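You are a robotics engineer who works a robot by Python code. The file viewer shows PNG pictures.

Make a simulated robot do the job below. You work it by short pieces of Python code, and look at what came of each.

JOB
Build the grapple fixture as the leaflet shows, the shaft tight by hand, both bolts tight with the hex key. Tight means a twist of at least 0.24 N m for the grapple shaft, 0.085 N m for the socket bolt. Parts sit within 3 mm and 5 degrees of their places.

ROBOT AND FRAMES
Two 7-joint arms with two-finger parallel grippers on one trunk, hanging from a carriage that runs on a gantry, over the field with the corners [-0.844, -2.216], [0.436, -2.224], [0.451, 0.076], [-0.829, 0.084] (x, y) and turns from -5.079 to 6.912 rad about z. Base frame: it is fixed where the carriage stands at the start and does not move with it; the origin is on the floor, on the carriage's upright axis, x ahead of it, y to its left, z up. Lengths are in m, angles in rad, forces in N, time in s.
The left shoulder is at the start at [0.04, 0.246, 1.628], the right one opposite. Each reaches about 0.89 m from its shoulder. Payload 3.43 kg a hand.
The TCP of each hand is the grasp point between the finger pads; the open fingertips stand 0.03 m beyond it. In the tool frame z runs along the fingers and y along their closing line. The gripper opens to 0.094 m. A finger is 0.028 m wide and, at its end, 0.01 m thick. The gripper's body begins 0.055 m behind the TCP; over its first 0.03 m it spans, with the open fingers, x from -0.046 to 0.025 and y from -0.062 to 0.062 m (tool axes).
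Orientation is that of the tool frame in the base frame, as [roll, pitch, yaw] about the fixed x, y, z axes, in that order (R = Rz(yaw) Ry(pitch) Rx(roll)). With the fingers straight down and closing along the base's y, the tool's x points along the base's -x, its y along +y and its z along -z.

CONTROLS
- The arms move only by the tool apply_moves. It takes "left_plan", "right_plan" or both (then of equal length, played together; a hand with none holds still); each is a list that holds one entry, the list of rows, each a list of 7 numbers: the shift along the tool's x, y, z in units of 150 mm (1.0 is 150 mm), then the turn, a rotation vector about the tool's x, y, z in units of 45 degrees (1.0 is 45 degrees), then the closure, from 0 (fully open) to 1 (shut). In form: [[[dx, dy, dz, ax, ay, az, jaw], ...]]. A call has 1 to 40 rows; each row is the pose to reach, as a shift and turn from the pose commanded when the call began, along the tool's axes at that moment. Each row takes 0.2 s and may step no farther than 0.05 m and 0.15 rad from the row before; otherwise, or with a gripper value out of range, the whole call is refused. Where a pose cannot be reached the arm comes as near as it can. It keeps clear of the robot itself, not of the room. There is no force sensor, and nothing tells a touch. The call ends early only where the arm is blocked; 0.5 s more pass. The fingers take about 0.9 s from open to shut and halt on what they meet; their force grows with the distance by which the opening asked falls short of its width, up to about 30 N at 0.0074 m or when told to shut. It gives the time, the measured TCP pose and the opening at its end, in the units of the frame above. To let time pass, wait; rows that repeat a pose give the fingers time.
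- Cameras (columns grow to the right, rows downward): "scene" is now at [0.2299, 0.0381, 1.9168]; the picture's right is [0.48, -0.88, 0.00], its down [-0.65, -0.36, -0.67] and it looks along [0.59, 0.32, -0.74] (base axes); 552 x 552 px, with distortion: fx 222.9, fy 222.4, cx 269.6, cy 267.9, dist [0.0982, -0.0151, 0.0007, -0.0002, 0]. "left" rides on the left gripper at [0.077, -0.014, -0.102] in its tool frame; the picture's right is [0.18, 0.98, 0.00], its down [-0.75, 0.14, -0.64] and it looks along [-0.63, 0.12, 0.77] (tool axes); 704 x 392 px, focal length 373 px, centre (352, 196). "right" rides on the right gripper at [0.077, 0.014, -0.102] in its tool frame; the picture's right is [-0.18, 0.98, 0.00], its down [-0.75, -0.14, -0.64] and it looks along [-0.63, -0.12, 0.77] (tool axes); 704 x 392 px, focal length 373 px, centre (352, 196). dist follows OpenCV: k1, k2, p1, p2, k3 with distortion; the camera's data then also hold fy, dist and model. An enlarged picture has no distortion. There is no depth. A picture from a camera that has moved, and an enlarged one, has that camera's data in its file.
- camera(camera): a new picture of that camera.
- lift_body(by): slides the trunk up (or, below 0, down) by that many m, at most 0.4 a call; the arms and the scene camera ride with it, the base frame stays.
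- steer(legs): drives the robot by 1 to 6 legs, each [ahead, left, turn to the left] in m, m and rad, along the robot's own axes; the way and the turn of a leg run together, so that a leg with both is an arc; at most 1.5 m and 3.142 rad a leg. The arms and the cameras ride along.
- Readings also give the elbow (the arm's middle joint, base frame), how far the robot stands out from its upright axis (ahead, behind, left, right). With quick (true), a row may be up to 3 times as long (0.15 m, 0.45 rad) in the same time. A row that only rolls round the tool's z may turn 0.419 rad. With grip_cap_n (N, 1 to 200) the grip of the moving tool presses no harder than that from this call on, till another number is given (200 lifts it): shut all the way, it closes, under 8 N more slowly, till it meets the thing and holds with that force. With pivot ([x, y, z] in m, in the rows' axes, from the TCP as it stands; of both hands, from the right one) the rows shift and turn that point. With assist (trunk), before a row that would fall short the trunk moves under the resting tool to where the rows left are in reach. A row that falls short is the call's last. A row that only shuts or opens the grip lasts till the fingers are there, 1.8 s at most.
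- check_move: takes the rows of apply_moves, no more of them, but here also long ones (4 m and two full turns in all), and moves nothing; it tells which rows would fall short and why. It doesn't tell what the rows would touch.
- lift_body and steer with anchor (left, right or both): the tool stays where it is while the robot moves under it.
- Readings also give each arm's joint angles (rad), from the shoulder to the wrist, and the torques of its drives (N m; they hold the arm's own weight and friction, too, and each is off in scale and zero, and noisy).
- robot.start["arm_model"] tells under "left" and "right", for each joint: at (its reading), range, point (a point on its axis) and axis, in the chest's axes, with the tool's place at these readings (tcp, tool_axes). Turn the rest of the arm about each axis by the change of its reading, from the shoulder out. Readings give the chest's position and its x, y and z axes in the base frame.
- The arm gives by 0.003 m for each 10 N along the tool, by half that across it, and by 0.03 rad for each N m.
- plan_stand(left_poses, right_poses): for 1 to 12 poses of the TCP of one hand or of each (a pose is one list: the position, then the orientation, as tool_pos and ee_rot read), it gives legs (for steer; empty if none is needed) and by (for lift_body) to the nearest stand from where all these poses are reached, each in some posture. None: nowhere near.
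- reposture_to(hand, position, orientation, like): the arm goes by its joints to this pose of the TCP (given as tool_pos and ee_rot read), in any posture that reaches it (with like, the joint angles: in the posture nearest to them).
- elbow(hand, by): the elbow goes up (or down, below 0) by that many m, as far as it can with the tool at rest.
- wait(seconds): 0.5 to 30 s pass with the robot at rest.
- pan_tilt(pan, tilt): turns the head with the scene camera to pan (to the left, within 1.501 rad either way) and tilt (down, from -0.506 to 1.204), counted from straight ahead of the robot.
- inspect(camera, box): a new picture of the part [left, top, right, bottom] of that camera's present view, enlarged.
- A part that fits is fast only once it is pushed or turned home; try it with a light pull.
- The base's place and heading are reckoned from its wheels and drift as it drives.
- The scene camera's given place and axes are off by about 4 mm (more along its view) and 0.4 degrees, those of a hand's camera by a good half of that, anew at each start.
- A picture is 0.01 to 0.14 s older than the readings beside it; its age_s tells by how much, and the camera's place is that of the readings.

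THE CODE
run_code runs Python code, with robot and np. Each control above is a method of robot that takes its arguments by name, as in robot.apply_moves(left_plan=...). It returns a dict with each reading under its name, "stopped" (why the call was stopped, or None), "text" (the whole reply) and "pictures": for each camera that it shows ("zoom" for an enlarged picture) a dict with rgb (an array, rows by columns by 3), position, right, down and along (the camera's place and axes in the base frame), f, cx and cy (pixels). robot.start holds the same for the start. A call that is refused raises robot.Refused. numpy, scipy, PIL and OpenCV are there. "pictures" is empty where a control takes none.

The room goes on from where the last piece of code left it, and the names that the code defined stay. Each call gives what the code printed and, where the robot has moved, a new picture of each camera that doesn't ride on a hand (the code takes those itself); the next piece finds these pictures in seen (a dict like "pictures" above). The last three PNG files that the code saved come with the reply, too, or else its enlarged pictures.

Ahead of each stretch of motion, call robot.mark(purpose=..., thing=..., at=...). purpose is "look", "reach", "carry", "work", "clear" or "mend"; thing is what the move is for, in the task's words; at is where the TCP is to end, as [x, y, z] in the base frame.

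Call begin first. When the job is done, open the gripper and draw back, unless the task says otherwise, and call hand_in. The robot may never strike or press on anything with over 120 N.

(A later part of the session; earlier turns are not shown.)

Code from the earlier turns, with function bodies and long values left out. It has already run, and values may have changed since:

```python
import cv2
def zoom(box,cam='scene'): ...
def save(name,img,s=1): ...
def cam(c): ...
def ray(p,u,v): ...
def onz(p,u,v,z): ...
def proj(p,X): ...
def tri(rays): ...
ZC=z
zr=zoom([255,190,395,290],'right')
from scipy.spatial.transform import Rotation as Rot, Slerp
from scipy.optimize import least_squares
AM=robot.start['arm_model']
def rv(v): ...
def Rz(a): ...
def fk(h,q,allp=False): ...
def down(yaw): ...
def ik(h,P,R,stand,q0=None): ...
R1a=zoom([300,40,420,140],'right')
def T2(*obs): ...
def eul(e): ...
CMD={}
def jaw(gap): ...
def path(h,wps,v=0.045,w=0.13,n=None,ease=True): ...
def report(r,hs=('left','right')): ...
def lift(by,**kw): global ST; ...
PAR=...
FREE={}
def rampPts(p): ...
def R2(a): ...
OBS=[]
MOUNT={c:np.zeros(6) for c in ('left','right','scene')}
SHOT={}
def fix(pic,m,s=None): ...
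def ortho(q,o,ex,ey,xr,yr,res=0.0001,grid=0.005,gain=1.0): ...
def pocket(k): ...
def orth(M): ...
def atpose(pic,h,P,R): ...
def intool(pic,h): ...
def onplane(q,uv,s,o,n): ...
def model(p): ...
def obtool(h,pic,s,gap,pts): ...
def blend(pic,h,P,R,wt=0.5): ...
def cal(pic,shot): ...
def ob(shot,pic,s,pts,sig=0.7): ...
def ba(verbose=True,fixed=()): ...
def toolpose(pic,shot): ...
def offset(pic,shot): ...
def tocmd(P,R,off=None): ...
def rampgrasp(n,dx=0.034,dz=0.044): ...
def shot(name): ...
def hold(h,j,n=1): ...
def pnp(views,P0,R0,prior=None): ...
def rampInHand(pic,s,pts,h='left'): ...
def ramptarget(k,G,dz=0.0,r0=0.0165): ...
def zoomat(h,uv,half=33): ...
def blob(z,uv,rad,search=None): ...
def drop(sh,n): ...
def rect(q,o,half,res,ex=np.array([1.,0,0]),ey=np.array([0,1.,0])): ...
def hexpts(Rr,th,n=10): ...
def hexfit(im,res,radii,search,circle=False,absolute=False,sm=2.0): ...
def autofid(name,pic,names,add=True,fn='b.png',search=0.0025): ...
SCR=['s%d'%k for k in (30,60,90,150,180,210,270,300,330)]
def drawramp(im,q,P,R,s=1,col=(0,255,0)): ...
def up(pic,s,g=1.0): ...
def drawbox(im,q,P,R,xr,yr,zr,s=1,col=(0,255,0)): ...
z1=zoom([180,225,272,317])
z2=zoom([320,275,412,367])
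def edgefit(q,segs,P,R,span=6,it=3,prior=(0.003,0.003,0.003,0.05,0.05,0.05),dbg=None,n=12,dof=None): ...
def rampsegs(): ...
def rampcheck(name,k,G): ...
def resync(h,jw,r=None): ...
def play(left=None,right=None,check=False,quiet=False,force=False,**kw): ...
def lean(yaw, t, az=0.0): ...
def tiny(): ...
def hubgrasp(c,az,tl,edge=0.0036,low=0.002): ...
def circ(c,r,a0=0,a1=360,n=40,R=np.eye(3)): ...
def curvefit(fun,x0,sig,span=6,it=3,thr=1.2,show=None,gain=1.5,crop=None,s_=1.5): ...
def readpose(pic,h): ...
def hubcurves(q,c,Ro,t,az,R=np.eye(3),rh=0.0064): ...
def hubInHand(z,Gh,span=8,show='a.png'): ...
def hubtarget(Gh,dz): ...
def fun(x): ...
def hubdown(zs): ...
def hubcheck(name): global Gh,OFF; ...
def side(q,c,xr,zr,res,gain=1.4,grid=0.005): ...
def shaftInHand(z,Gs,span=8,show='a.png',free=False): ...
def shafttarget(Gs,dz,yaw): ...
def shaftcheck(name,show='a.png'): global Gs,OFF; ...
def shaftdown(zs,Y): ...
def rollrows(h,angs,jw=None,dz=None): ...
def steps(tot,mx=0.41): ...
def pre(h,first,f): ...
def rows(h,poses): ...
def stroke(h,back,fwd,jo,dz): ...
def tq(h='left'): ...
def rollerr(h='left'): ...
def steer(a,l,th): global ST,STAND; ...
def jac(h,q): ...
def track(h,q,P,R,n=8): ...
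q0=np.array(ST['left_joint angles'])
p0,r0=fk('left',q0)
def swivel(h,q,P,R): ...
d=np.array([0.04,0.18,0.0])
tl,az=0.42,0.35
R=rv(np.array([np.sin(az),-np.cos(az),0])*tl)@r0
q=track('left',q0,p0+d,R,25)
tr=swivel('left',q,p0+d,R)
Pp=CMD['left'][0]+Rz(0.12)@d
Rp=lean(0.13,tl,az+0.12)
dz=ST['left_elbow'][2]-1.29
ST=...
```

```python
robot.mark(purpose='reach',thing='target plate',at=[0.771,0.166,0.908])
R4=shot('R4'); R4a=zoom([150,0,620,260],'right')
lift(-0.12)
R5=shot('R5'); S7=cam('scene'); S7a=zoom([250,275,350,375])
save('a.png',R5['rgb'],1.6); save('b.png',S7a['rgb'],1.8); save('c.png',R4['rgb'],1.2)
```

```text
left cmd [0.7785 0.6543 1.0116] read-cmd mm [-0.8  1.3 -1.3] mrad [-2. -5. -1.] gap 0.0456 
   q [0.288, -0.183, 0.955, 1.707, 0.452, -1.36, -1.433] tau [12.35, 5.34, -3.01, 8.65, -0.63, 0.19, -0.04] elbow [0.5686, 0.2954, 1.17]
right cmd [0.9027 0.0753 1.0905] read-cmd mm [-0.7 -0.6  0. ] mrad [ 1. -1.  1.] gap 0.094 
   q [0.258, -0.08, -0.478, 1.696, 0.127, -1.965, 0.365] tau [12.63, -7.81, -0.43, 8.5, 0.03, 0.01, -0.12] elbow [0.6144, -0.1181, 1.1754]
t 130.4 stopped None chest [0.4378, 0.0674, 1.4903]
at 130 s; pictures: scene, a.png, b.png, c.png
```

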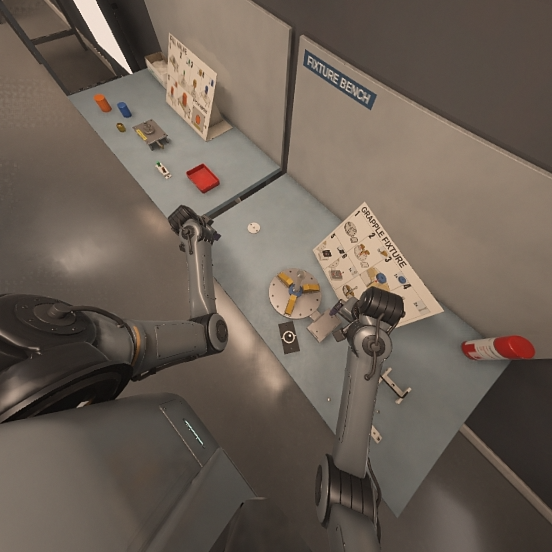

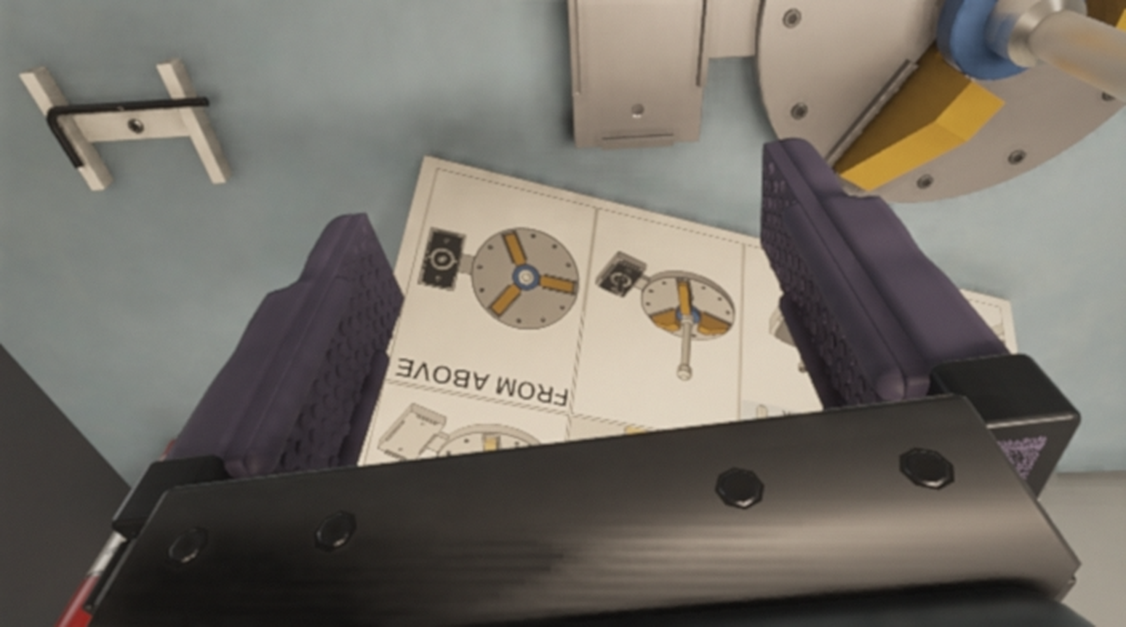

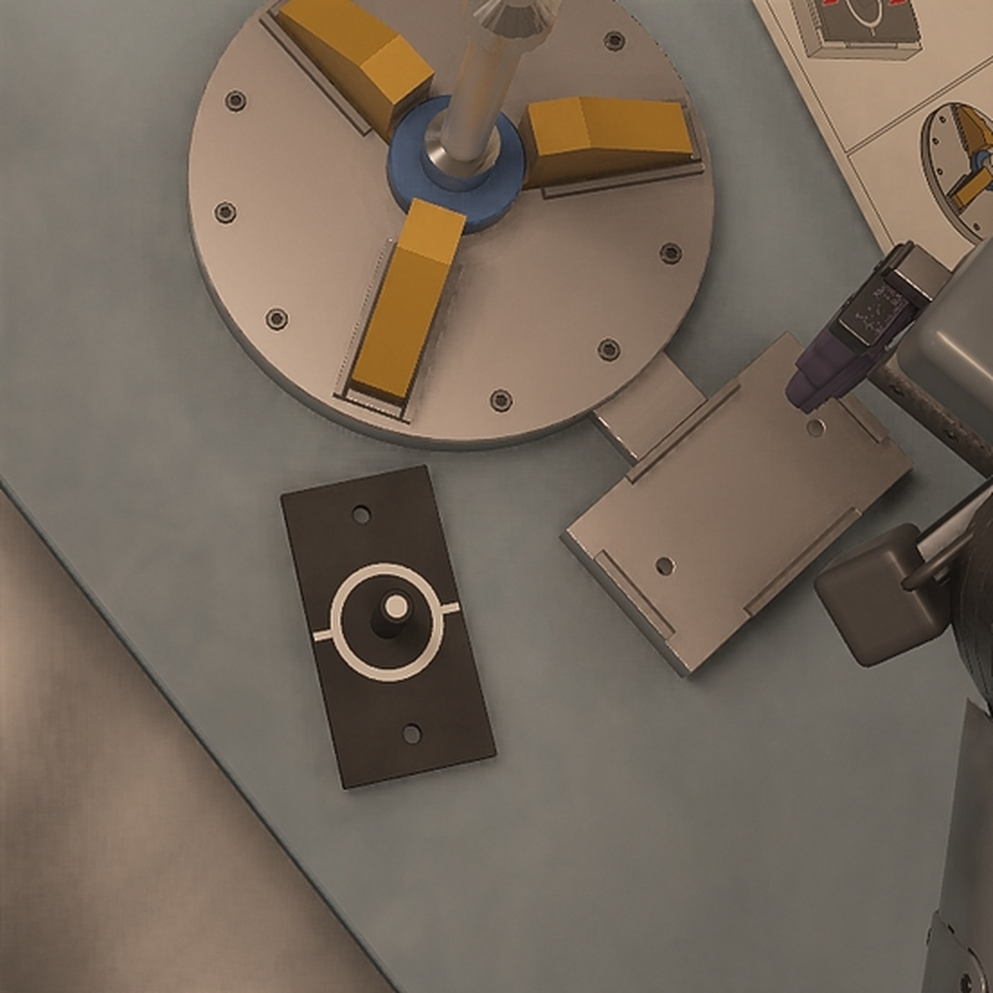

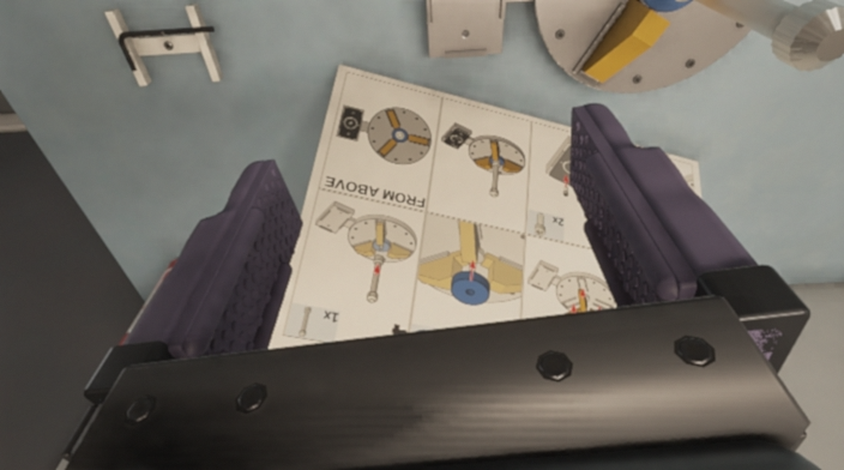

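```python
ob('S7',S7a,1.8,dict(s30=(235,101),s60=(225,212),s90=(276,319),s150=(501,400),s180=(609,349),s210=(671,254),s270=(614,41),hN=(665,566),hF=(816,427),seatNL=(566,531),seatNR=(695,668),seatFR=(913,465),post=(396,607),ph1=(361,514),ph2=(412,733),pc1R=(426,465),pc1L=(280,495),pc2R=(496,755),pc2L=(343,789)))
q=fix(S7a,MOUNT['scene']); d=model(PAR)
for n,uv in dict(s30=(235,101),s90=(276,319),s210=(671,254),hN=(665,566),ph2=(412,733)).items(): print(n,((onz(q,uv[0]/1.8,uv[1]/1.8,d[n][2])-d[n])*1000).round(1))
autofid('R5',R5,SCR+['hF'],search=0.004)
z1=zoom([190,120,290,200],'right'); z2=zoom([455,75,555,165],'right'); z3=zoom([250,130,380,215],'right'); R5k=zoom([5,25,160,130],'right')
save('a.png',np.vstack([np.hstack([up(z1,1,1.8),up(z2,1,1.8)]),np.hstack([up(z3,1),up(R5k,1)])]))
```

```text
s30 [-0.4  1.2  0. ]
s90 [-0.3  1.4  0. ]
s210 [-0.5  1.1  0. ]
hN [-0.2  1.2  0. ]
ph2 [0.1 1.4 0. ]
s180 0.89 [1.3 3.3 2.3] | s210 0.91 [1.65 3.5  2.3 ] | s270 0.61 [1.85 4.   2.3 ] | s300 0.28 [1.  3.8 2.4] | s330 0.38 [2.95 1.05 2.2 ] | Traceback (most recent call last):
  File "code79", line 5, in <module>
    autofid('R5',R5,SCR+['hF'],search=0.004)
    ~~~~~~~^^^^^^^^^^^^^^^^^^^^^^^^^^^^^^^^^
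  File "code32", line 9, in autofid
    sc,x,y,Rr,th=hexfit(im,res,[0.0032,0.0033,0.0034,0.0035] if hole else [0.0022,0.0023,0.0024],search,circle=True,absolute=hole)
                 ~~~~~~^^^^^^^^^^^^^^^^^^^^^^^^^^^^^^^^^^^^^^^^^^^^^^^^^^^^^^^^^^^^^^^^^^^^^^^^^^^^^^^^^^^^^^^^^^^^^^^^^^^^^^^^^^^
  File "code31", line 23, in hexfit
    d=(gx[sl]*nn[0]+gy[sl]*nn[1])/sc; acc=acc+np.tanh(np.abs(d)*0.6 if absolute else d*0.6)
                                          ~~~^~~~~~~~~~~~~~~~~~~~~~~~~~~~~~~~~~~~~~~~~~~~~~
ValueError: operands could not be broadcast together with shapes (161,157) (161,158)
at 130 s; pictures: 448_zoom.png, 449_zoom.png, 450_zoom.png
```

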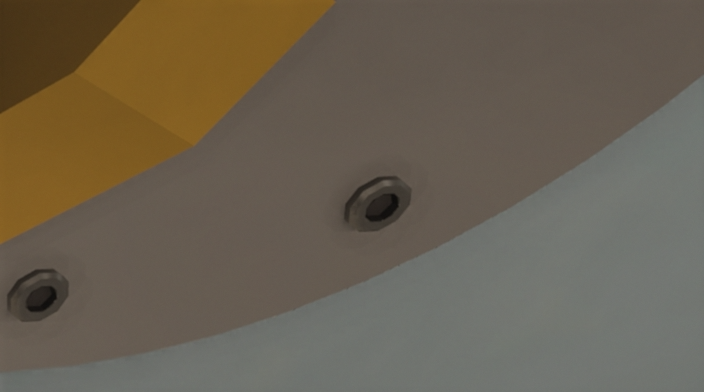

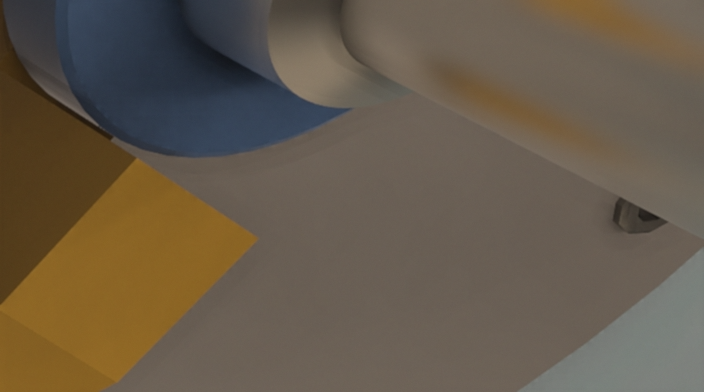

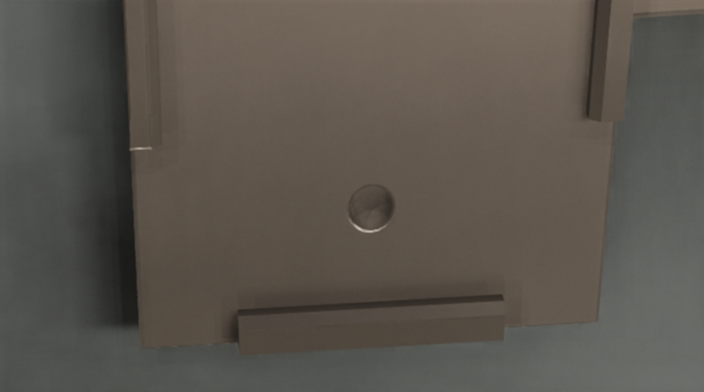

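```python
import time
t0=time.time(); ba(False); print('ba s',time.time()-t0)
autofid('R5',R5,['s180','s210','s270','s300','hF'],fn=None)
z1=zoom([190,120,290,200],'right'); z2=zoom([455,75,555,165],'right'); z3=zoom([250,130,380,215],'right'); R5k=zoom([5,25,160,130],'right')
save('a.png',np.vstack([np.hstack([up(z1,1,1.8),up(z2,1,1.8)]),np.hstack([up(z3,1),up(R5k,1)])]))
```

```text
ba s 30.074758052825928
s180 0.88 [ 0.   -0.05  2.3 ] | s210 0.88 [0.   0.05 2.3 ] | s270 0.85 [-0.15  0.05  2.2 ] | s300 0.85 [-0.2   0.05  2.3 ] | hF 0.92 [-0.05 -0.4   3.4 ] |
at 130 s; pictures: a.png
```

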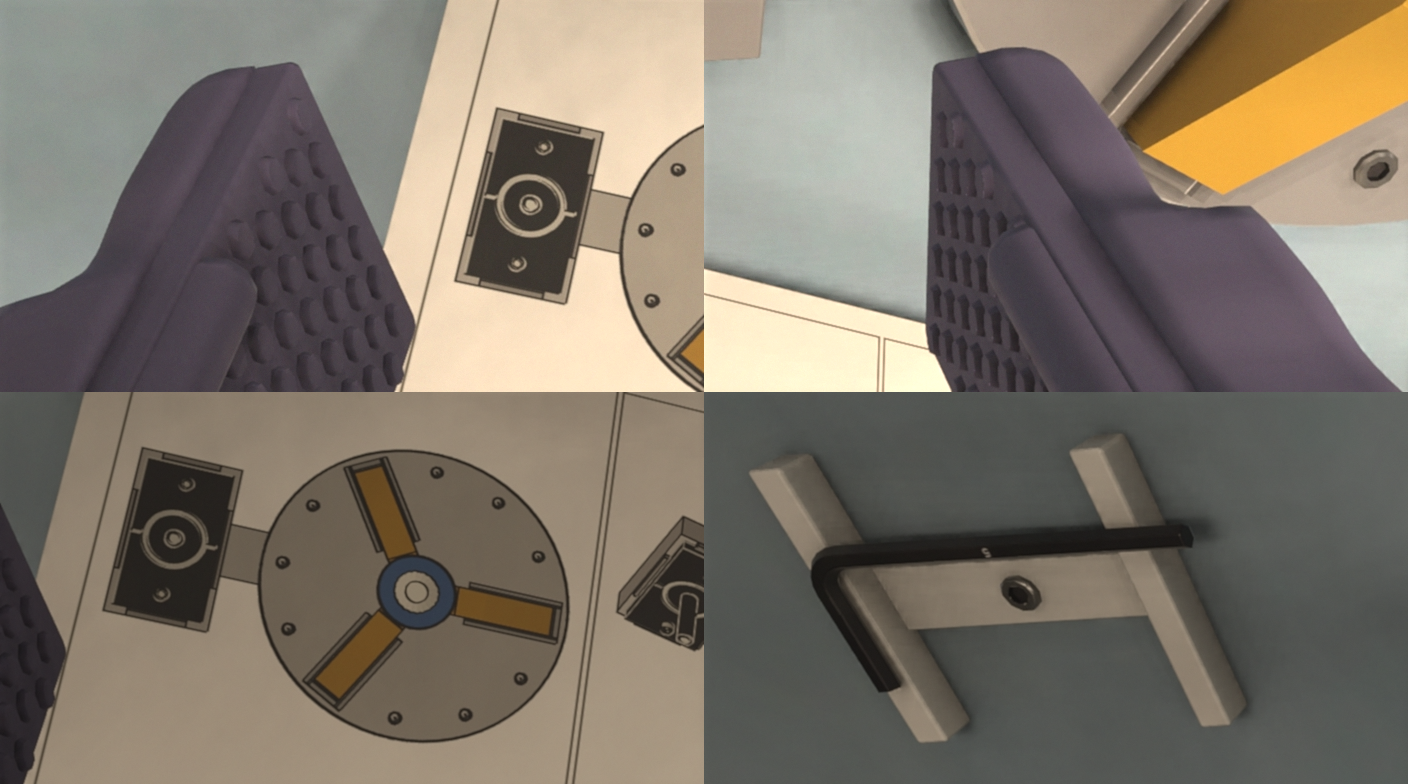

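```python
obtool('right',z1,1,0.094,{'n-':(298,62),'f-':(416,325)}); obtool('right',z2,1,0.094,{'n+':(229,62),'f+':(222,325)})
_ba=ba
def ba(verbose=False,mounts=('right',),last=1,pars=()):
    allsh=[]
    for o in OBS:
        if o[0] not in allsh and o[0]!='T': allsh.append(o[0])
    shots=[s for s in allsh if s not in SHOT or (s[0]=='R' and 'right' in mounts) or (s[0]=='L' and 'left' in mounts)]+allsh[-last:]; shots=sorted(set(shots))
    for s in shots: SHOT.setdefault(s,np.zeros(6))
    groups={}
    for o in OBS:
        if o[0] in shots or (o[0]=='T' and o[1] in mounts): groups.setdefault((o[0],o[1],id(o[2])),[]).append(o)
    d=model(PAR); d.update(FREE); GG=[(s,c,g[0][2],np.array([d[o[3]] for o in g]),np.array([o[4] for o in g]),np.array([o[5] for o in g])[:,None],g) for (s,c,_),g in groups.items()]
    x0=np.r_[np.ravel([MOUNT[c] for c in mounts]),np.ravel([SHOT[s] for s in shots])]
    def un(x):
        mo=dict(MOUNT); mo.update({c:x[6*j:6*j+6] for j,c in enumerate(mounts)}); i=6*len(mounts); return mo,{s:x[i+6*j:i+6*j+6] for j,s in enumerate(shots)}
    def f(x):
        mo,sh=un(x); out=[((proj(fix(p,mo[c],sh.get(s)),X)-uv)/sg).ravel() for s,c,p,X,uv,sg,_ in GG]
        out+=[mo[c]/np.array([.002,.002,.003,.003,.003,.003]) for c in mounts]+[sh[s]/np.array([.001,.001,.001,.002,.002,.002]) for s in sh]
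        return np.concatenate(out)
    s=least_squares(f,x0,loss='soft_l1',f_scale=2.0,x_scale=0.001,max_nfev=20); mo,sh=un(s.x); MOUNT.update(mo); SHOT.update(sh)
    if verbose: print({c:(MOUNT[c]*1000).round(1) for c in mounts},{k:(v*1000).round(1) for k,v in list(sh.items())[-3:]},'rms',np.sqrt(np.mean(s.fun**2)).round(2))
ba(True); OFF=offset(R5,'R5')
def T2c(*obs): return tri([ray(q,u/s,v/s) for q,s,(u,v) in obs])
Pg,Rg=tocmd(np.array([PAR['px'],PAR['py'],PAR['H']+0.0515+0.0065]),down(PAR['pp'])); print(Pg)
j=jaw(0.034)
pl=path('right',[([0.80,0.115,1.02],down(0.75),j),(Pg+[0,-0.002,0.04],Rg,j),(Pg,Rg,j)],v=0.04)
robot.mark(purpose='reach',thing='target plate',at=Pg.tolist())
play(right=pl)
R6=shot('R6'); R6a=zoom([200,0,500,250],'right'); save('a.png',up(R6a,2,1.6))
```

```text
{'right': array([-0.9, -3.2,  1.2, -0.5, -0.9,  2. ])} {'R5': array([ 0.5, -1.1,  0.1, -1.1, -0.9,  0. ])} rms 0.7
true-cmd [-0.2 -0.7  0.3] [-1.1 -0.8  0.3]
[0.77074988 0.16719982 0.907749  ]
Traceback (most recent call last):
  File "code81", line 29, in <module>
    play(right=pl)
    ~~~~^^^^^^^^^^
  File "code43", line 17, in play
    if 'every row' not in t and not force: raise RuntimeError(t)
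                                           ^^^^^^^^^^^^^^^^^^^^^
RuntimeError: right hand would fall short: row 3, 4, 5, 6 (row 3: the arm would meet the robot's body; short by 0.025 m and 0.122 rad; another posture of the arm reaches the last pose; with assist the robot looks for a place from which the rows are in reach)
at 130 s; pictures: scene
```

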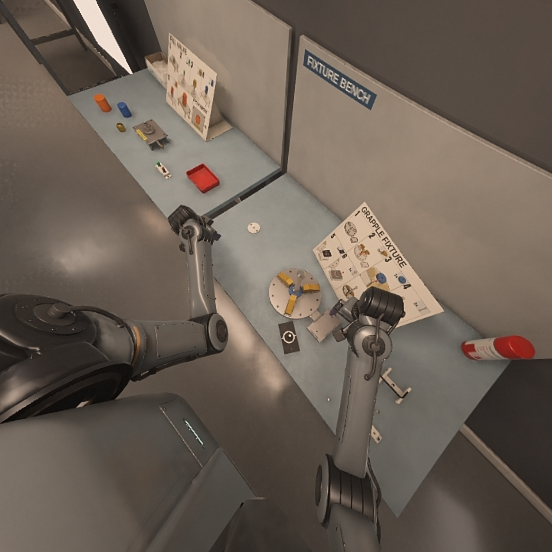

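```python
for zz,yy in ((1.0,0.2),(0.99,0.15),(0.98,0.12)):
    pl=path('right',[([0.845,0.10,zz],down(yy),j),([0.795,0.14,0.965],down(0.7),j),(Pg+[0,-0.001,0.038],Rg,j),(Pg,Rg,j)],v=0.042)
    if play(right=pl,check=True): break
robot.mark(purpose='reach',thing='target plate',at=Pg.tolist())
play(right=pl)
R6=shot('R6'); R6a=zoom([200,0,500,250],'right'); save('a.png',up(R6a,2,1.6))
```

```text
12 rows: every row is in reach
right cmd [0.7707 0.1672 0.9077] read-cmd mm [-1.9  1.2 -0.3] mrad [-3. -0.  2.] gap 0.0344 
   q [0.099, -0.075, -0.768, 1.367, -0.192, -1.491, 0.01] tau [8.03, -10.63, -0.54, 9.17, 0.01, -0.16, -0.09] elbow [0.5562, -0.1215, 1.1593]
t 133.3 stopped None chest [0.4378, 0.0674, 1.4903]
at 133 s; pictures: scene, a.png
```

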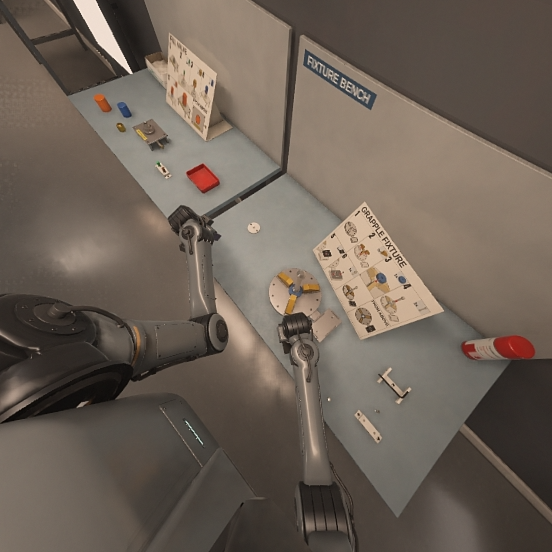

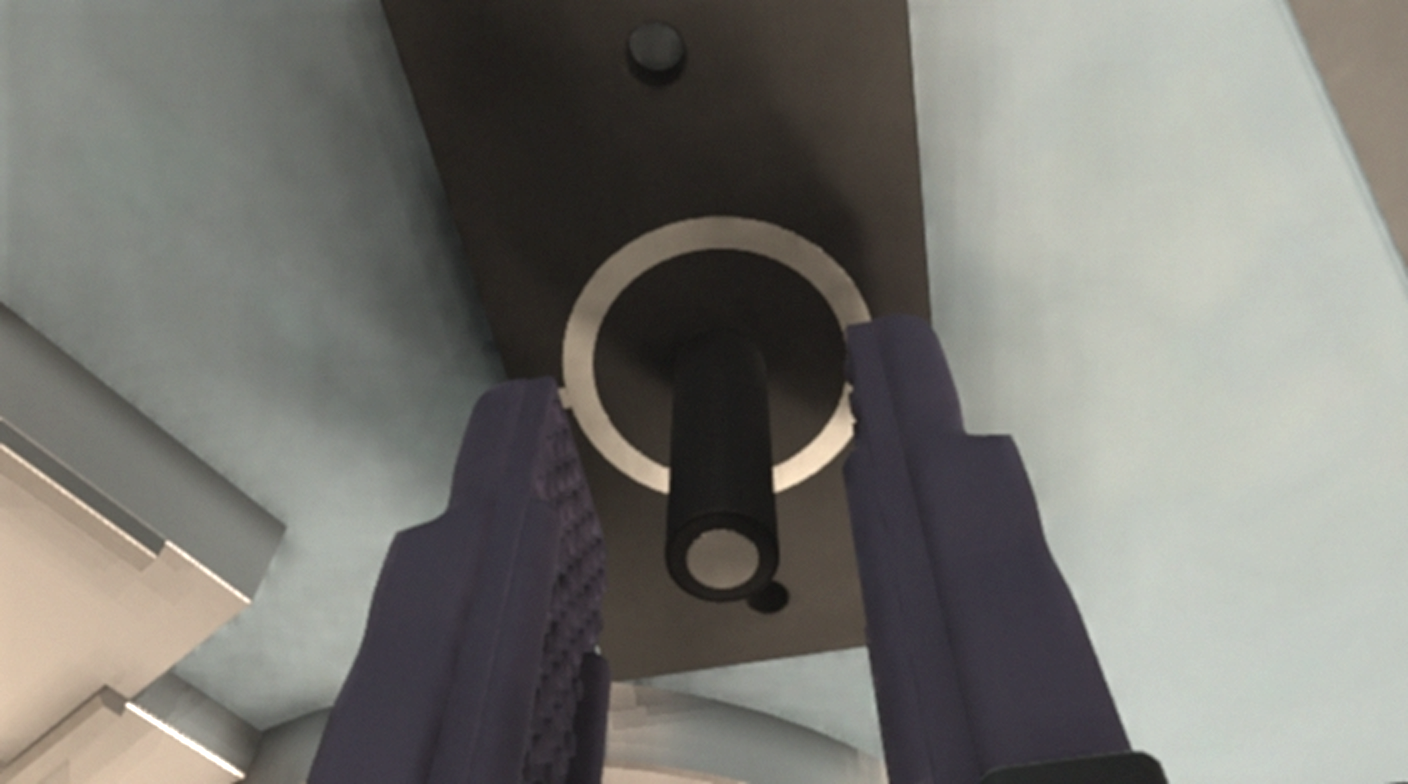

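```python
S8=cam('scene'); S8a=zoom([318,358,418,458]); S8b=zoom([262,268,362,368])
PL=np.array([0.022,0.018,0.0045,0.0455])
def plateInHand(z,Gp,span=8,show='a.png',free=False):
    q=intool(z,'right'); c0,R0=Gp   # plate frame: origin at the middle of its top face, x along the length, away from the camera
    def fun(x):
        R=rv(x[3:6])@R0; c=x[:3]; T=lambda a:c+np.array(a)@R.T
        return [(q,circ(c,x[6],120,240,25,R)),(q,circ(c,x[7],100,260,25,R)),(q,circ(c,x[7],20,40,5,R)),(q,circ(c,x[7],-50,-25,5,R)),(q,circ(T([0,0,x[9]]),x[8],0,345,24,R)),
                (q,T(np.linspace([-0.046,0.03,0],[-0.012,0.03,0],14))),(q,T(np.linspace([-0.046,-0.03,0],[-0.012,-0.03,0],14))),(q,T(np.linspace([0.056,-0.012,0],[0.056,-0.004,0],4)))]
    x=curvefit(fun,np.r_[c0,0,0,0,PL],[.003,.003,.003,.02,.02,.03]+([.002]*4 if free else [1e-6]*4),span=span,show=show,s_=1.5,gain=1.8,crop=[(150,0,560,392)])
    if free: PL[:]=x[6:]
    R=rv(x[3:6])@R0; print('plate in hand',(x[:3]*1000).round(2),'rot',(Rot.from_matrix(R@np.diag([-1,1,-1])).as_rotvec()*1000).round(1),PL.round(4)); return x[:3],R
Gp=plateInHand(R6a,(np.array([0,0,0.052]),np.diag([-1.,1,-1])),free=True)
autofid('R6',R6,['hN','hF'],fn=None)
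save('b.png',S8a['rgb'],2)
```

```text
n 111 med px 0.13
plate in hand [-0.35  0.38 50.18] rot [-0.9 -0.5 -0.7] [0.0222 0.018  0.0041 0.0441]
hN 0.96 [-1.25  1.2   3.2 ] | hF 0.95 [-1.3   1.05  3.2 ] |
at 133 s; pictures: a.png, b.png
```

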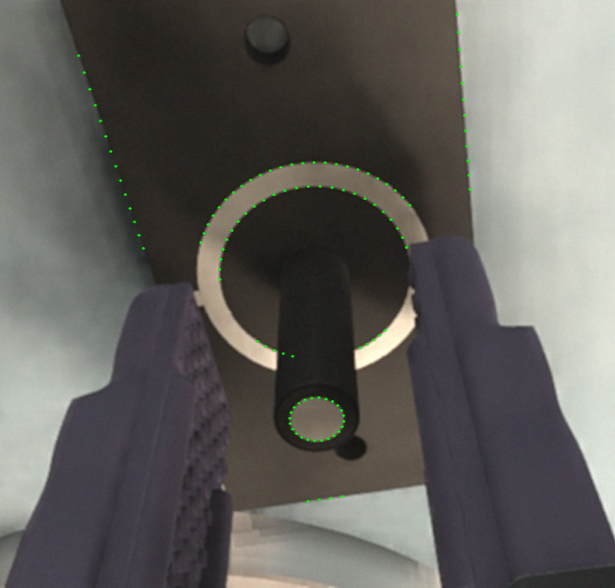

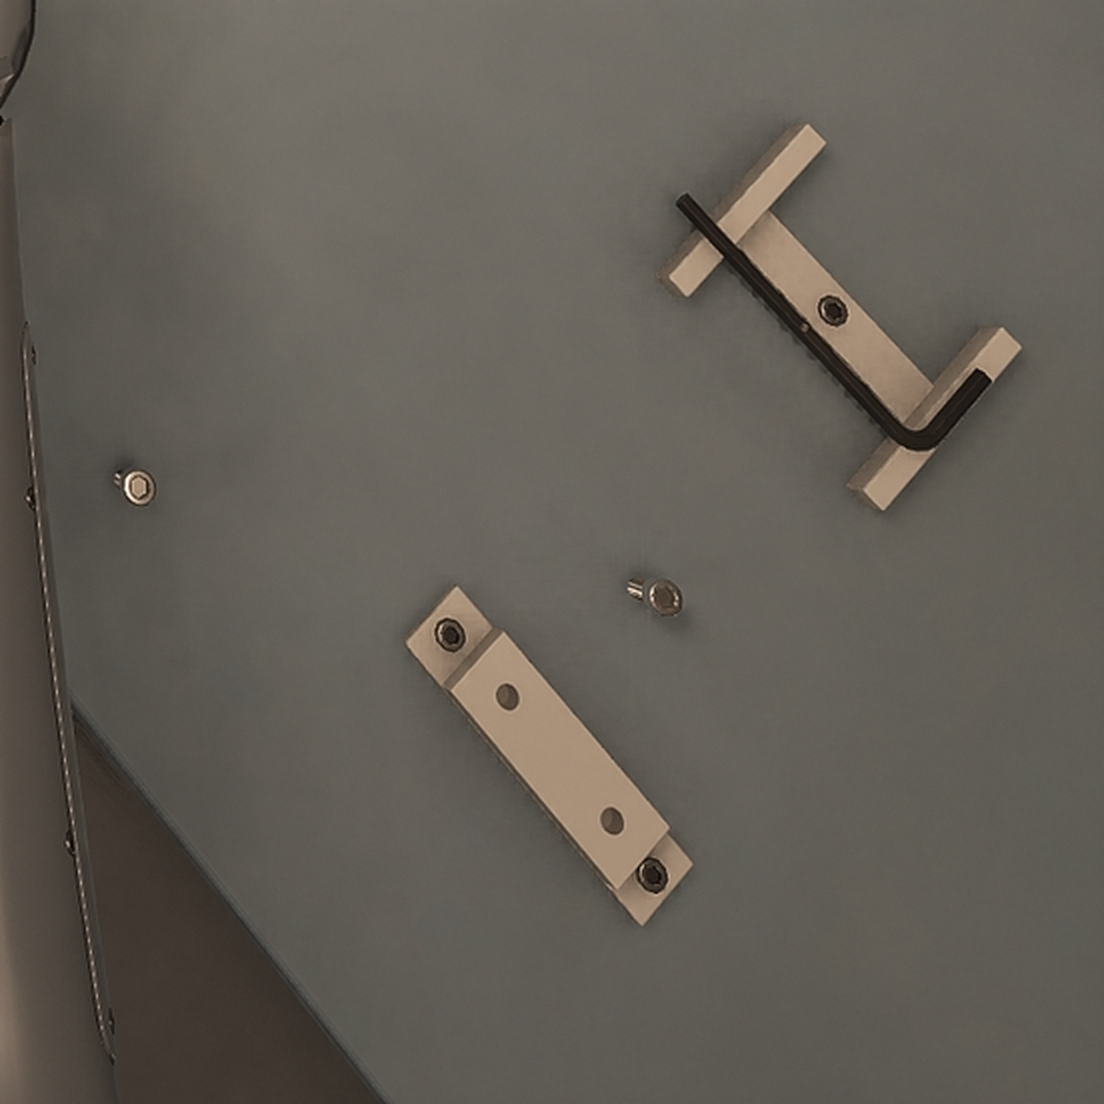

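```python
ba(True); OFF=offset(R6,'R6'); Pt,Rt=toolpose(R6,'R6'); print('plate top',Pt+Rt@Gp[0]); 
P0,R0,_=CMD['right']
play(right=[(P0+R0@[0,0.0004,0],R0,1.0),(P0+R0@[0,0.0004,0],R0,1.0)][:1]+[(P0+R0@[0,0.0004,0],R0,1.0)],grip_cap_n=20)
z=zoom([200,0,500,250],'right'); Gp=plateInHand(z,Gp,span=4,show=None)
PT=0.0070
def seatframe():
    d=model(PAR); c=(d['hN']+d['hF'])/2; c[2]=PAR['H']+0.020; return c,R2(PAR['bphi']-np.pi/2)
def platetarget(Gp,dz):
    c,Rs=seatframe(); R=Rs@Gp[1].T; return c+[0,0,PT+dz]-R@Gp[0],R
P,R=tocmd(*platetarget(Gp,0.014)); print(P)
pl=path('right',[(P0+[0,-0.004,0.03],None,None),(P0+[0.03,-0.035,0.045],down(0.72),None),(P+[-0.02,0.0,0.012],down(0.12),None),(P,R,None)],v=0.04,w=0.13)
print([(p.round(3)) for p,_,_ in pl])
robot.mark(purpose='carry',thing='target plate',at=(P-[0,0,0.014]).tolist())
play(right=pl)
R7=shot('R7'); z=zoom([200,0,500,250],'right'); Gp=plateInHand(z,Gp,span=5,show='a.png')
autofid('R7',R7,SCR); ba(True); OFF=offset(R7,'R7'); save('c.png',R7['rgb'],1.6)
```

```text
{'right': array([-1. , -3.1,  1.1, -0.1, -0.6,  1.9])} {'R5': array([ 0.6, -1.1,  0.1, -1.2, -1. , -0.2]), 'R6': array([ 0.8, -1.1,  0.3, -0.5, -0.2,  0. ])} rms 0.65
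true-cmd [ 0.  -0.7 -0.2] [-2.1 -0.1  0.1]
plate top [0.77058156 0.16697054 0.85735893]
right cmd [0.7704 0.1674 0.9077] read-cmd mm [-0.7  1.6 -0.2] mrad [-3. -0.  2.] gap 0.0122 
   q [0.099, -0.075, -0.77, 1.367, -0.192, -1.491, 0.01] tau [8.44, -11.07, -0.6, 9.02, -0.03, -0.09, -0.12] elbow [0.5586, -0.1177, 1.1601]
t 134.8 stopped None chest [0.4377, 0.0673, 1.4903]
n 95 med px 0.2
plate in hand [-0.06 -0.15 50.43] rot [-1.5 -1.4 -1.1] [0.0222 0.018  0.0041 0.0441]
[0.90741328 0.11259804 0.94173104]
[array([0.771, 0.165, 0.932]), array([0.774, 0.156, 0.945]), array([0.785, 0.144, 0.95 ]), array([0.799, 0.133, 0.953]), array([0.813, 0.127, 0.953]), array([0.83 , 0.122, 0.953]), array([0.848, 0.117, 0.954]), array([0.867, 0.114, 0.954]), array([0.886, 0.113, 0.954]), array([0.901, 0.113, 0.947]), array([0.907, 0.113, 0.942])]
right cmd [0.9074 0.1126 0.9417] read-cmd mm [-1.4  1.5  0.4] mrad [-0. -1.  1.] gap 0.0122 
   q [0.264, -0.159, -0.501, 1.227, 0.194, -1.534, 0.457] tau [13.36, -9.89, -1.37, 9.79, 0.0, -0.18, -0.12] elbow [0.6098, -0.0879, 1.1766]
t 137.5 stopped None chest [0.4377, 0.0674, 1.4903]
n 103 med px 0.24
plate in hand [ 4.000e-02 -1.600e-01  5.013e+01] rot [ 2.3 -1.  -0.6] [0.0222 0.018  0.0041 0.0441]
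s180 0.97 [-0.95  0.85  2.3 ] | s210 0.99 [-0.9   0.85  2.3 ] | s270 0.21 [2.15 0.5  2.4 ] | 
{'right': array([-1. , -3.1,  1.2, -0.3, -0.6,  1.8])} {'R5': array([ 0.5, -1.1,  0.1, -1.1, -0.9, -0.2]), 'R6': array([ 0.8, -1.1,  0.3, -0.5, -0.2,  0. ]), 'R7': array([ 0.9, -0.7, -0.1, -0.5, -0.4, -0.2])} rms 0.61
true-cmd [-0.3 -0.4 -0.9] [-1.4  0.3  0.4]
at 137 s; pictures: scene, a.png, b.png, c.png
```

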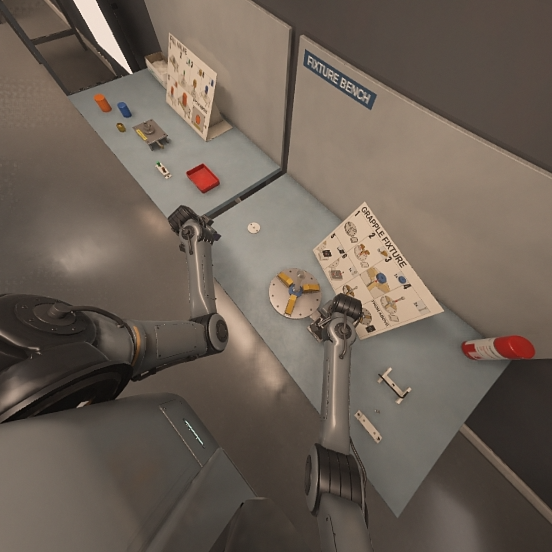

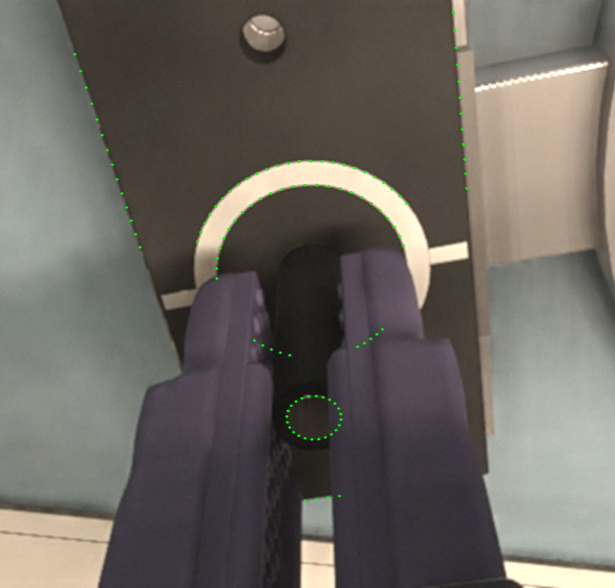

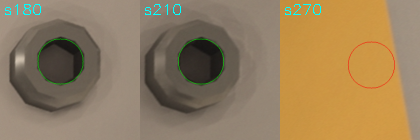

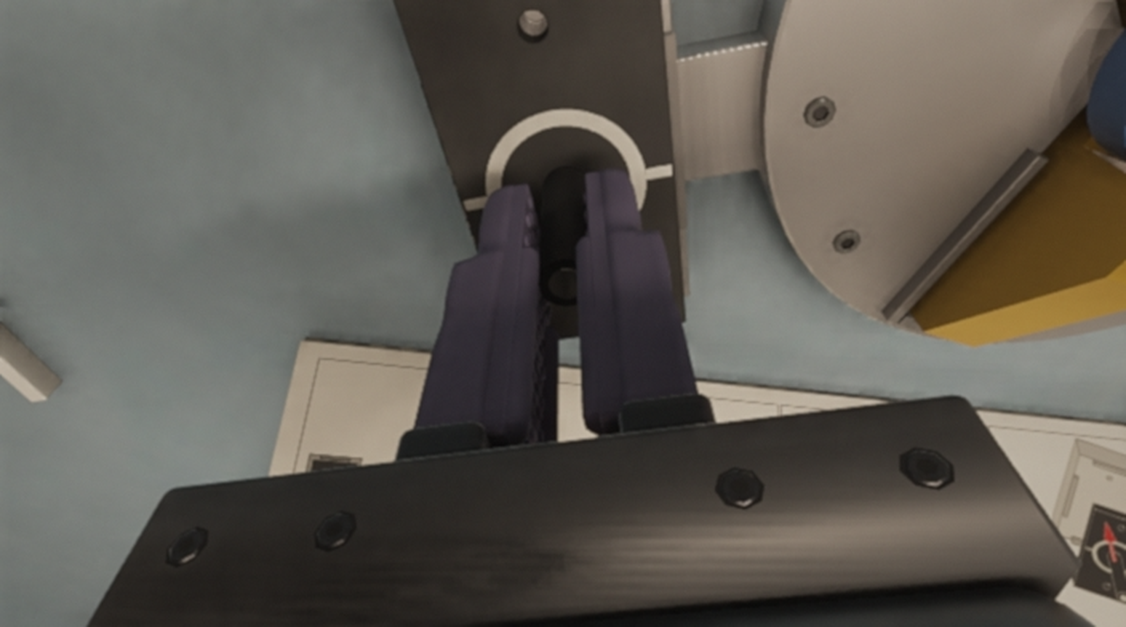

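```python
PT=0.0073
Gp=(np.array([0,-0.00015,0.0503]),rv([0,0,-0.0008])@np.diag([-1.,1,-1]))
P,R=tocmd(*platetarget(Gp,0.0)); print((P-CMD['right'][0])*1000,Rot.from_matrix(R@CMD['right'][1].T).as_rotvec()*1000)
play(right=[(P+[0,0,z],R,1.0) for z in (0.009,0.005,0.002,0.0)])
R8=shot('R8'); z=zoom([200,0,500,250],'right'); Gp2=plateInHand(z,Gp,span=4,show=None)
autofid('R8',R8,['s180','s210'],fn=None); ba(True); OFF=offset(R8,'R8')
Pt,Rt=toolpose(R8,'R8'); c,Rs=seatframe(); print('plate top rel seat',(Rs.T@(Pt+Rt@Gp2[0]-c)*1000).round(2),Rot.from_matrix(Rs.T@Rt@Gp2[1]).as_rotvec()*1000)
z=zoom([240,0,450,120],'right'); save('a.png',up(z,1.5,1.6))
```

```text
[  0.27051369  -0.31277175 -13.12402301] [ 0.72720429 -1.82757051 -0.06012193]
right cmd [0.9077 0.1123 0.9286] read-cmd mm [-1.3  1.4  0.2] mrad [-2.  1.  1.] gap 0.0122 
   q [0.265, -0.164, -0.492, 1.185, 0.188, -1.494, 0.454] tau [13.01, -9.87, -1.51, 9.68, 0.03, -0.23, -0.09] elbow [0.6104, -0.0887, 1.1759]
t 138.5 stopped None chest [0.4377, 0.0674, 1.4903]
n 101 med px 0.24
plate in hand [ 0.16 -0.12 49.52] rot [  4.2 -11.3  -0.2] [0.0222 0.018  0.0041 0.0441]
s180 0.97 [-0.55  0.95  2.3 ] | s210 0.99 [-0.35  1.    2.3 ] | 
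{'right': array([-1. , -3.1,  1.4, -0.2, -0.8,  1.7])} {'R6': array([ 0.8, -1.1,  0.3, -0.5, -0.3, -0. ]), 'R7': array([ 0.8, -0.6,  0. , -0.4, -0.5, -0.1]), 'R8': array([ 0.7, -0.6, -0.4, -0.5, -0.1, -0.1])} rms 0.57
true-cmd [-0.4 -0.5 -0.4] [-1.3  0.1  1.2]
plate top rel seat [-0.25 -0.01  8.61] [ -4.11389866 -11.51788046   0.18459465]
at 139 s; pictures: scene, a.png
```

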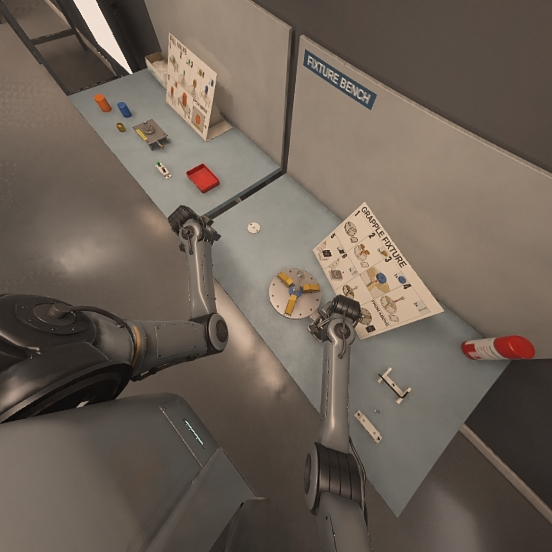

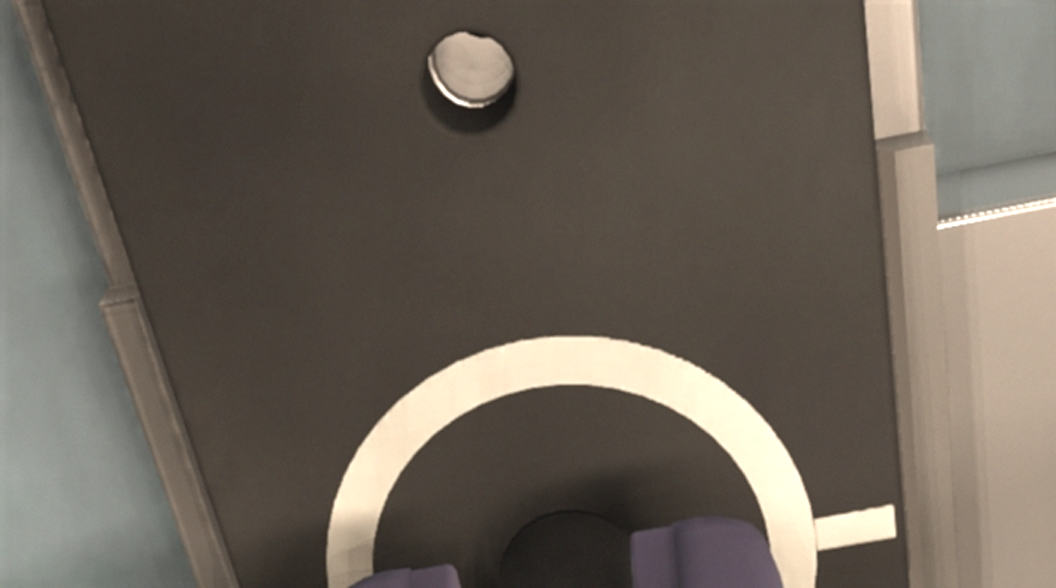

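```python
q8=fix(S8a,MOUNT['scene'],SHOT['S7']); H=PAR['H']
q1=fix(atpose(R1a,'right',np.array([0.4397,0.067,1.628])+Rz(-0.351)@np.array(AM['right']['tcp']),down(-0.351)),MOUNT['right']); q5=cal(R5k,'R5')
print('rest screw',T2c((q8,2,(832,310)),(q1,2,(713,412)),(q5,1,(1021-704,592-392))))
print('label',T2c((q8,2,(804,327)),(q1,2,(706,341)),(q5,1,(986-704,553-392))))
for n,a,b,c in (('railL near-out',(668,277),(866,64),(1116-704,447-392)),('railL far-out',(807,124),(1088,492),(1230-704,723-392)),('railR near-out',(882,511),(331,377),(750-704,473-392)),('railR far-out',(1022,346),(590,752),(921-704,742-392))):
    print(n,T2c((q8,2,a),(q1,2,b),(q5,1,c)))
qz=fix(zr,MOUNT['right']); qc=fix(ZC,MOUNT['scene'])
print('b1',T2c((q8,2,(140,487)),(qz,1.5,(834,170)),(qc,2,(263,688))),'\nb2',T2c((q8,2,(665,597)),(qz,1.5,(444,492)),(qc,2,(644,614))))
ims=[]
for uv in ((830,112),(449,432)):
    c=onz(qz,uv[0]/1.5,uv[1]/1.5,H); print(c); ims.append(side(qz,c,(-0.01,0.01),(-0.005,0.035),0.00007,grid=0.002,gain=1.8))
ims.append(cv2.resize(ortho(q5,[0.925,-0.16,H+0.0215],np.array([1.,0,0]),np.array([0,1.,0]),(-0.045,0.05),(-0.06,0.06),res=0.00021,gain=1.8,grid=0.01),None,fx=1,fy=1))
hh=max(i.shape[0] for i in ims); save('a.png',np.hstack([np.pad(i,((0,hh-i.shape[0]),(0,0),(0,0))) for i in ims]))
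```

```text
rest screw (array([ 0.94605559, -0.179514  ,  0.85255437]), [np.float64(0.00037861117590402024), np.float64(0.000493296919407795), np.float64(0.00031671505867397493)])
label (array([ 0.93118932, -0.17232775,  0.86605458]), [np.float64(0.0005670272392475231), np.float64(0.000586127115837197), np.float64(0.00014478698263942495)])
railL near-out (array([ 0.91333654, -0.13833336,  0.8540928 ]), [np.float64(0.0007455493326494386), np.float64(0.0008099580183311627), np.float64(0.0005406373037443041)])
railL far-out (array([ 0.98108621, -0.13805316,  0.85984618]), [np.float64(0.0003310975534955678), np.float64(0.00045768180509305563), np.float64(0.00018752981124298032)])
railR near-out (array([ 0.91106009, -0.22094109,  0.86053067]), [np.float64(0.000622391501212064), np.float64(0.0005271691503643248), np.float64(9.694685956614568e-05)])
railR far-out (array([ 0.98084348, -0.2213744 ,  0.86039731]), [np.float64(0.00021620721478287738), np.float64(0.0003896515699657649), np.float64(0.0002540590186976578)])
b1 (array([ 0.740631  , -0.0670407 ,  0.86881731]), [np.float64(0.0009155230804120376), np.float64(0.0014472989085751655), np.float64(0.0007711338671371846)]) 
b2 (array([ 0.84039733, -0.1888318 ,  0.86842195]), [np.float64(0.0007055473554267818), np.float64(0.001318018708805323), np.float64(0.0008825309886951561)])
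[ 0.73816922 -0.06547262  0.85009212]
[ 0.8367786  -0.18677395  0.85009212]
at 139 s; pictures: a.png
```

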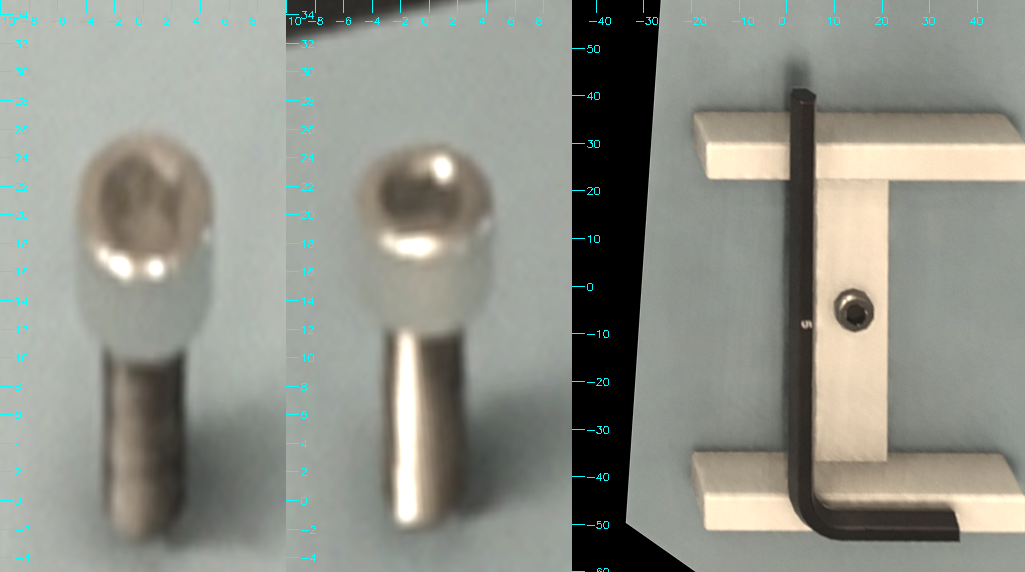

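```python
P0,R0,_=CMD['right']; P0=P0-[0,0,0.0006]; j=jaw(0.024)
OFFR=(np.array([-0.0003,-0.0005,-0.0004]),rv([-0.0015,0,0.0005]))
Pg,Rg=tocmd([0.7400,-0.0665,H+0.043],down(0.35),off=OFFR)
pl=pre('right',[(P0,R0,1.0),(P0,R0,j),(P0+[0,0,0.015],R0,j)],lambda:path('right',[(P0+[-0.002,-0.002,0.04],None,j),([0.81,0.0,0.955],down(0.2),j),(Pg+[0.002,0.002,0.03],Rg,j),(Pg,Rg,j)],v=0.04))
robot.mark(purpose='reach',thing='socket bolt',at=Pg.tolist())
play(right=pl)
R9=shot('R9'); R9a=zoom([295,90,412,190],'right'); save('a.png',up(R9a,2,1.4)[:,300:1100])
S9=cam('scene'); S9a=zoom([265,268,365,368]); save('b.png',S9a['rgb'],1.6)
```

```text
right cmd [ 0.7403 -0.066   0.8935] read-cmd mm [-0.3 -0.2  0.1] mrad [-4. -2.  0.] gap 0.0246 
   q [-0.37, 0.113, -0.288, 1.819, 0.014, -1.431, 0.065] tau [1.96, -2.63, -1.26, 9.09, 0.08, -0.13, -0.05] elbow [0.4167, -0.2133, 1.1678]
t 141.8 stopped None chest [0.4378, 0.0674, 1.4903]
at 142 s; pictures: scene, a.png, b.png
```

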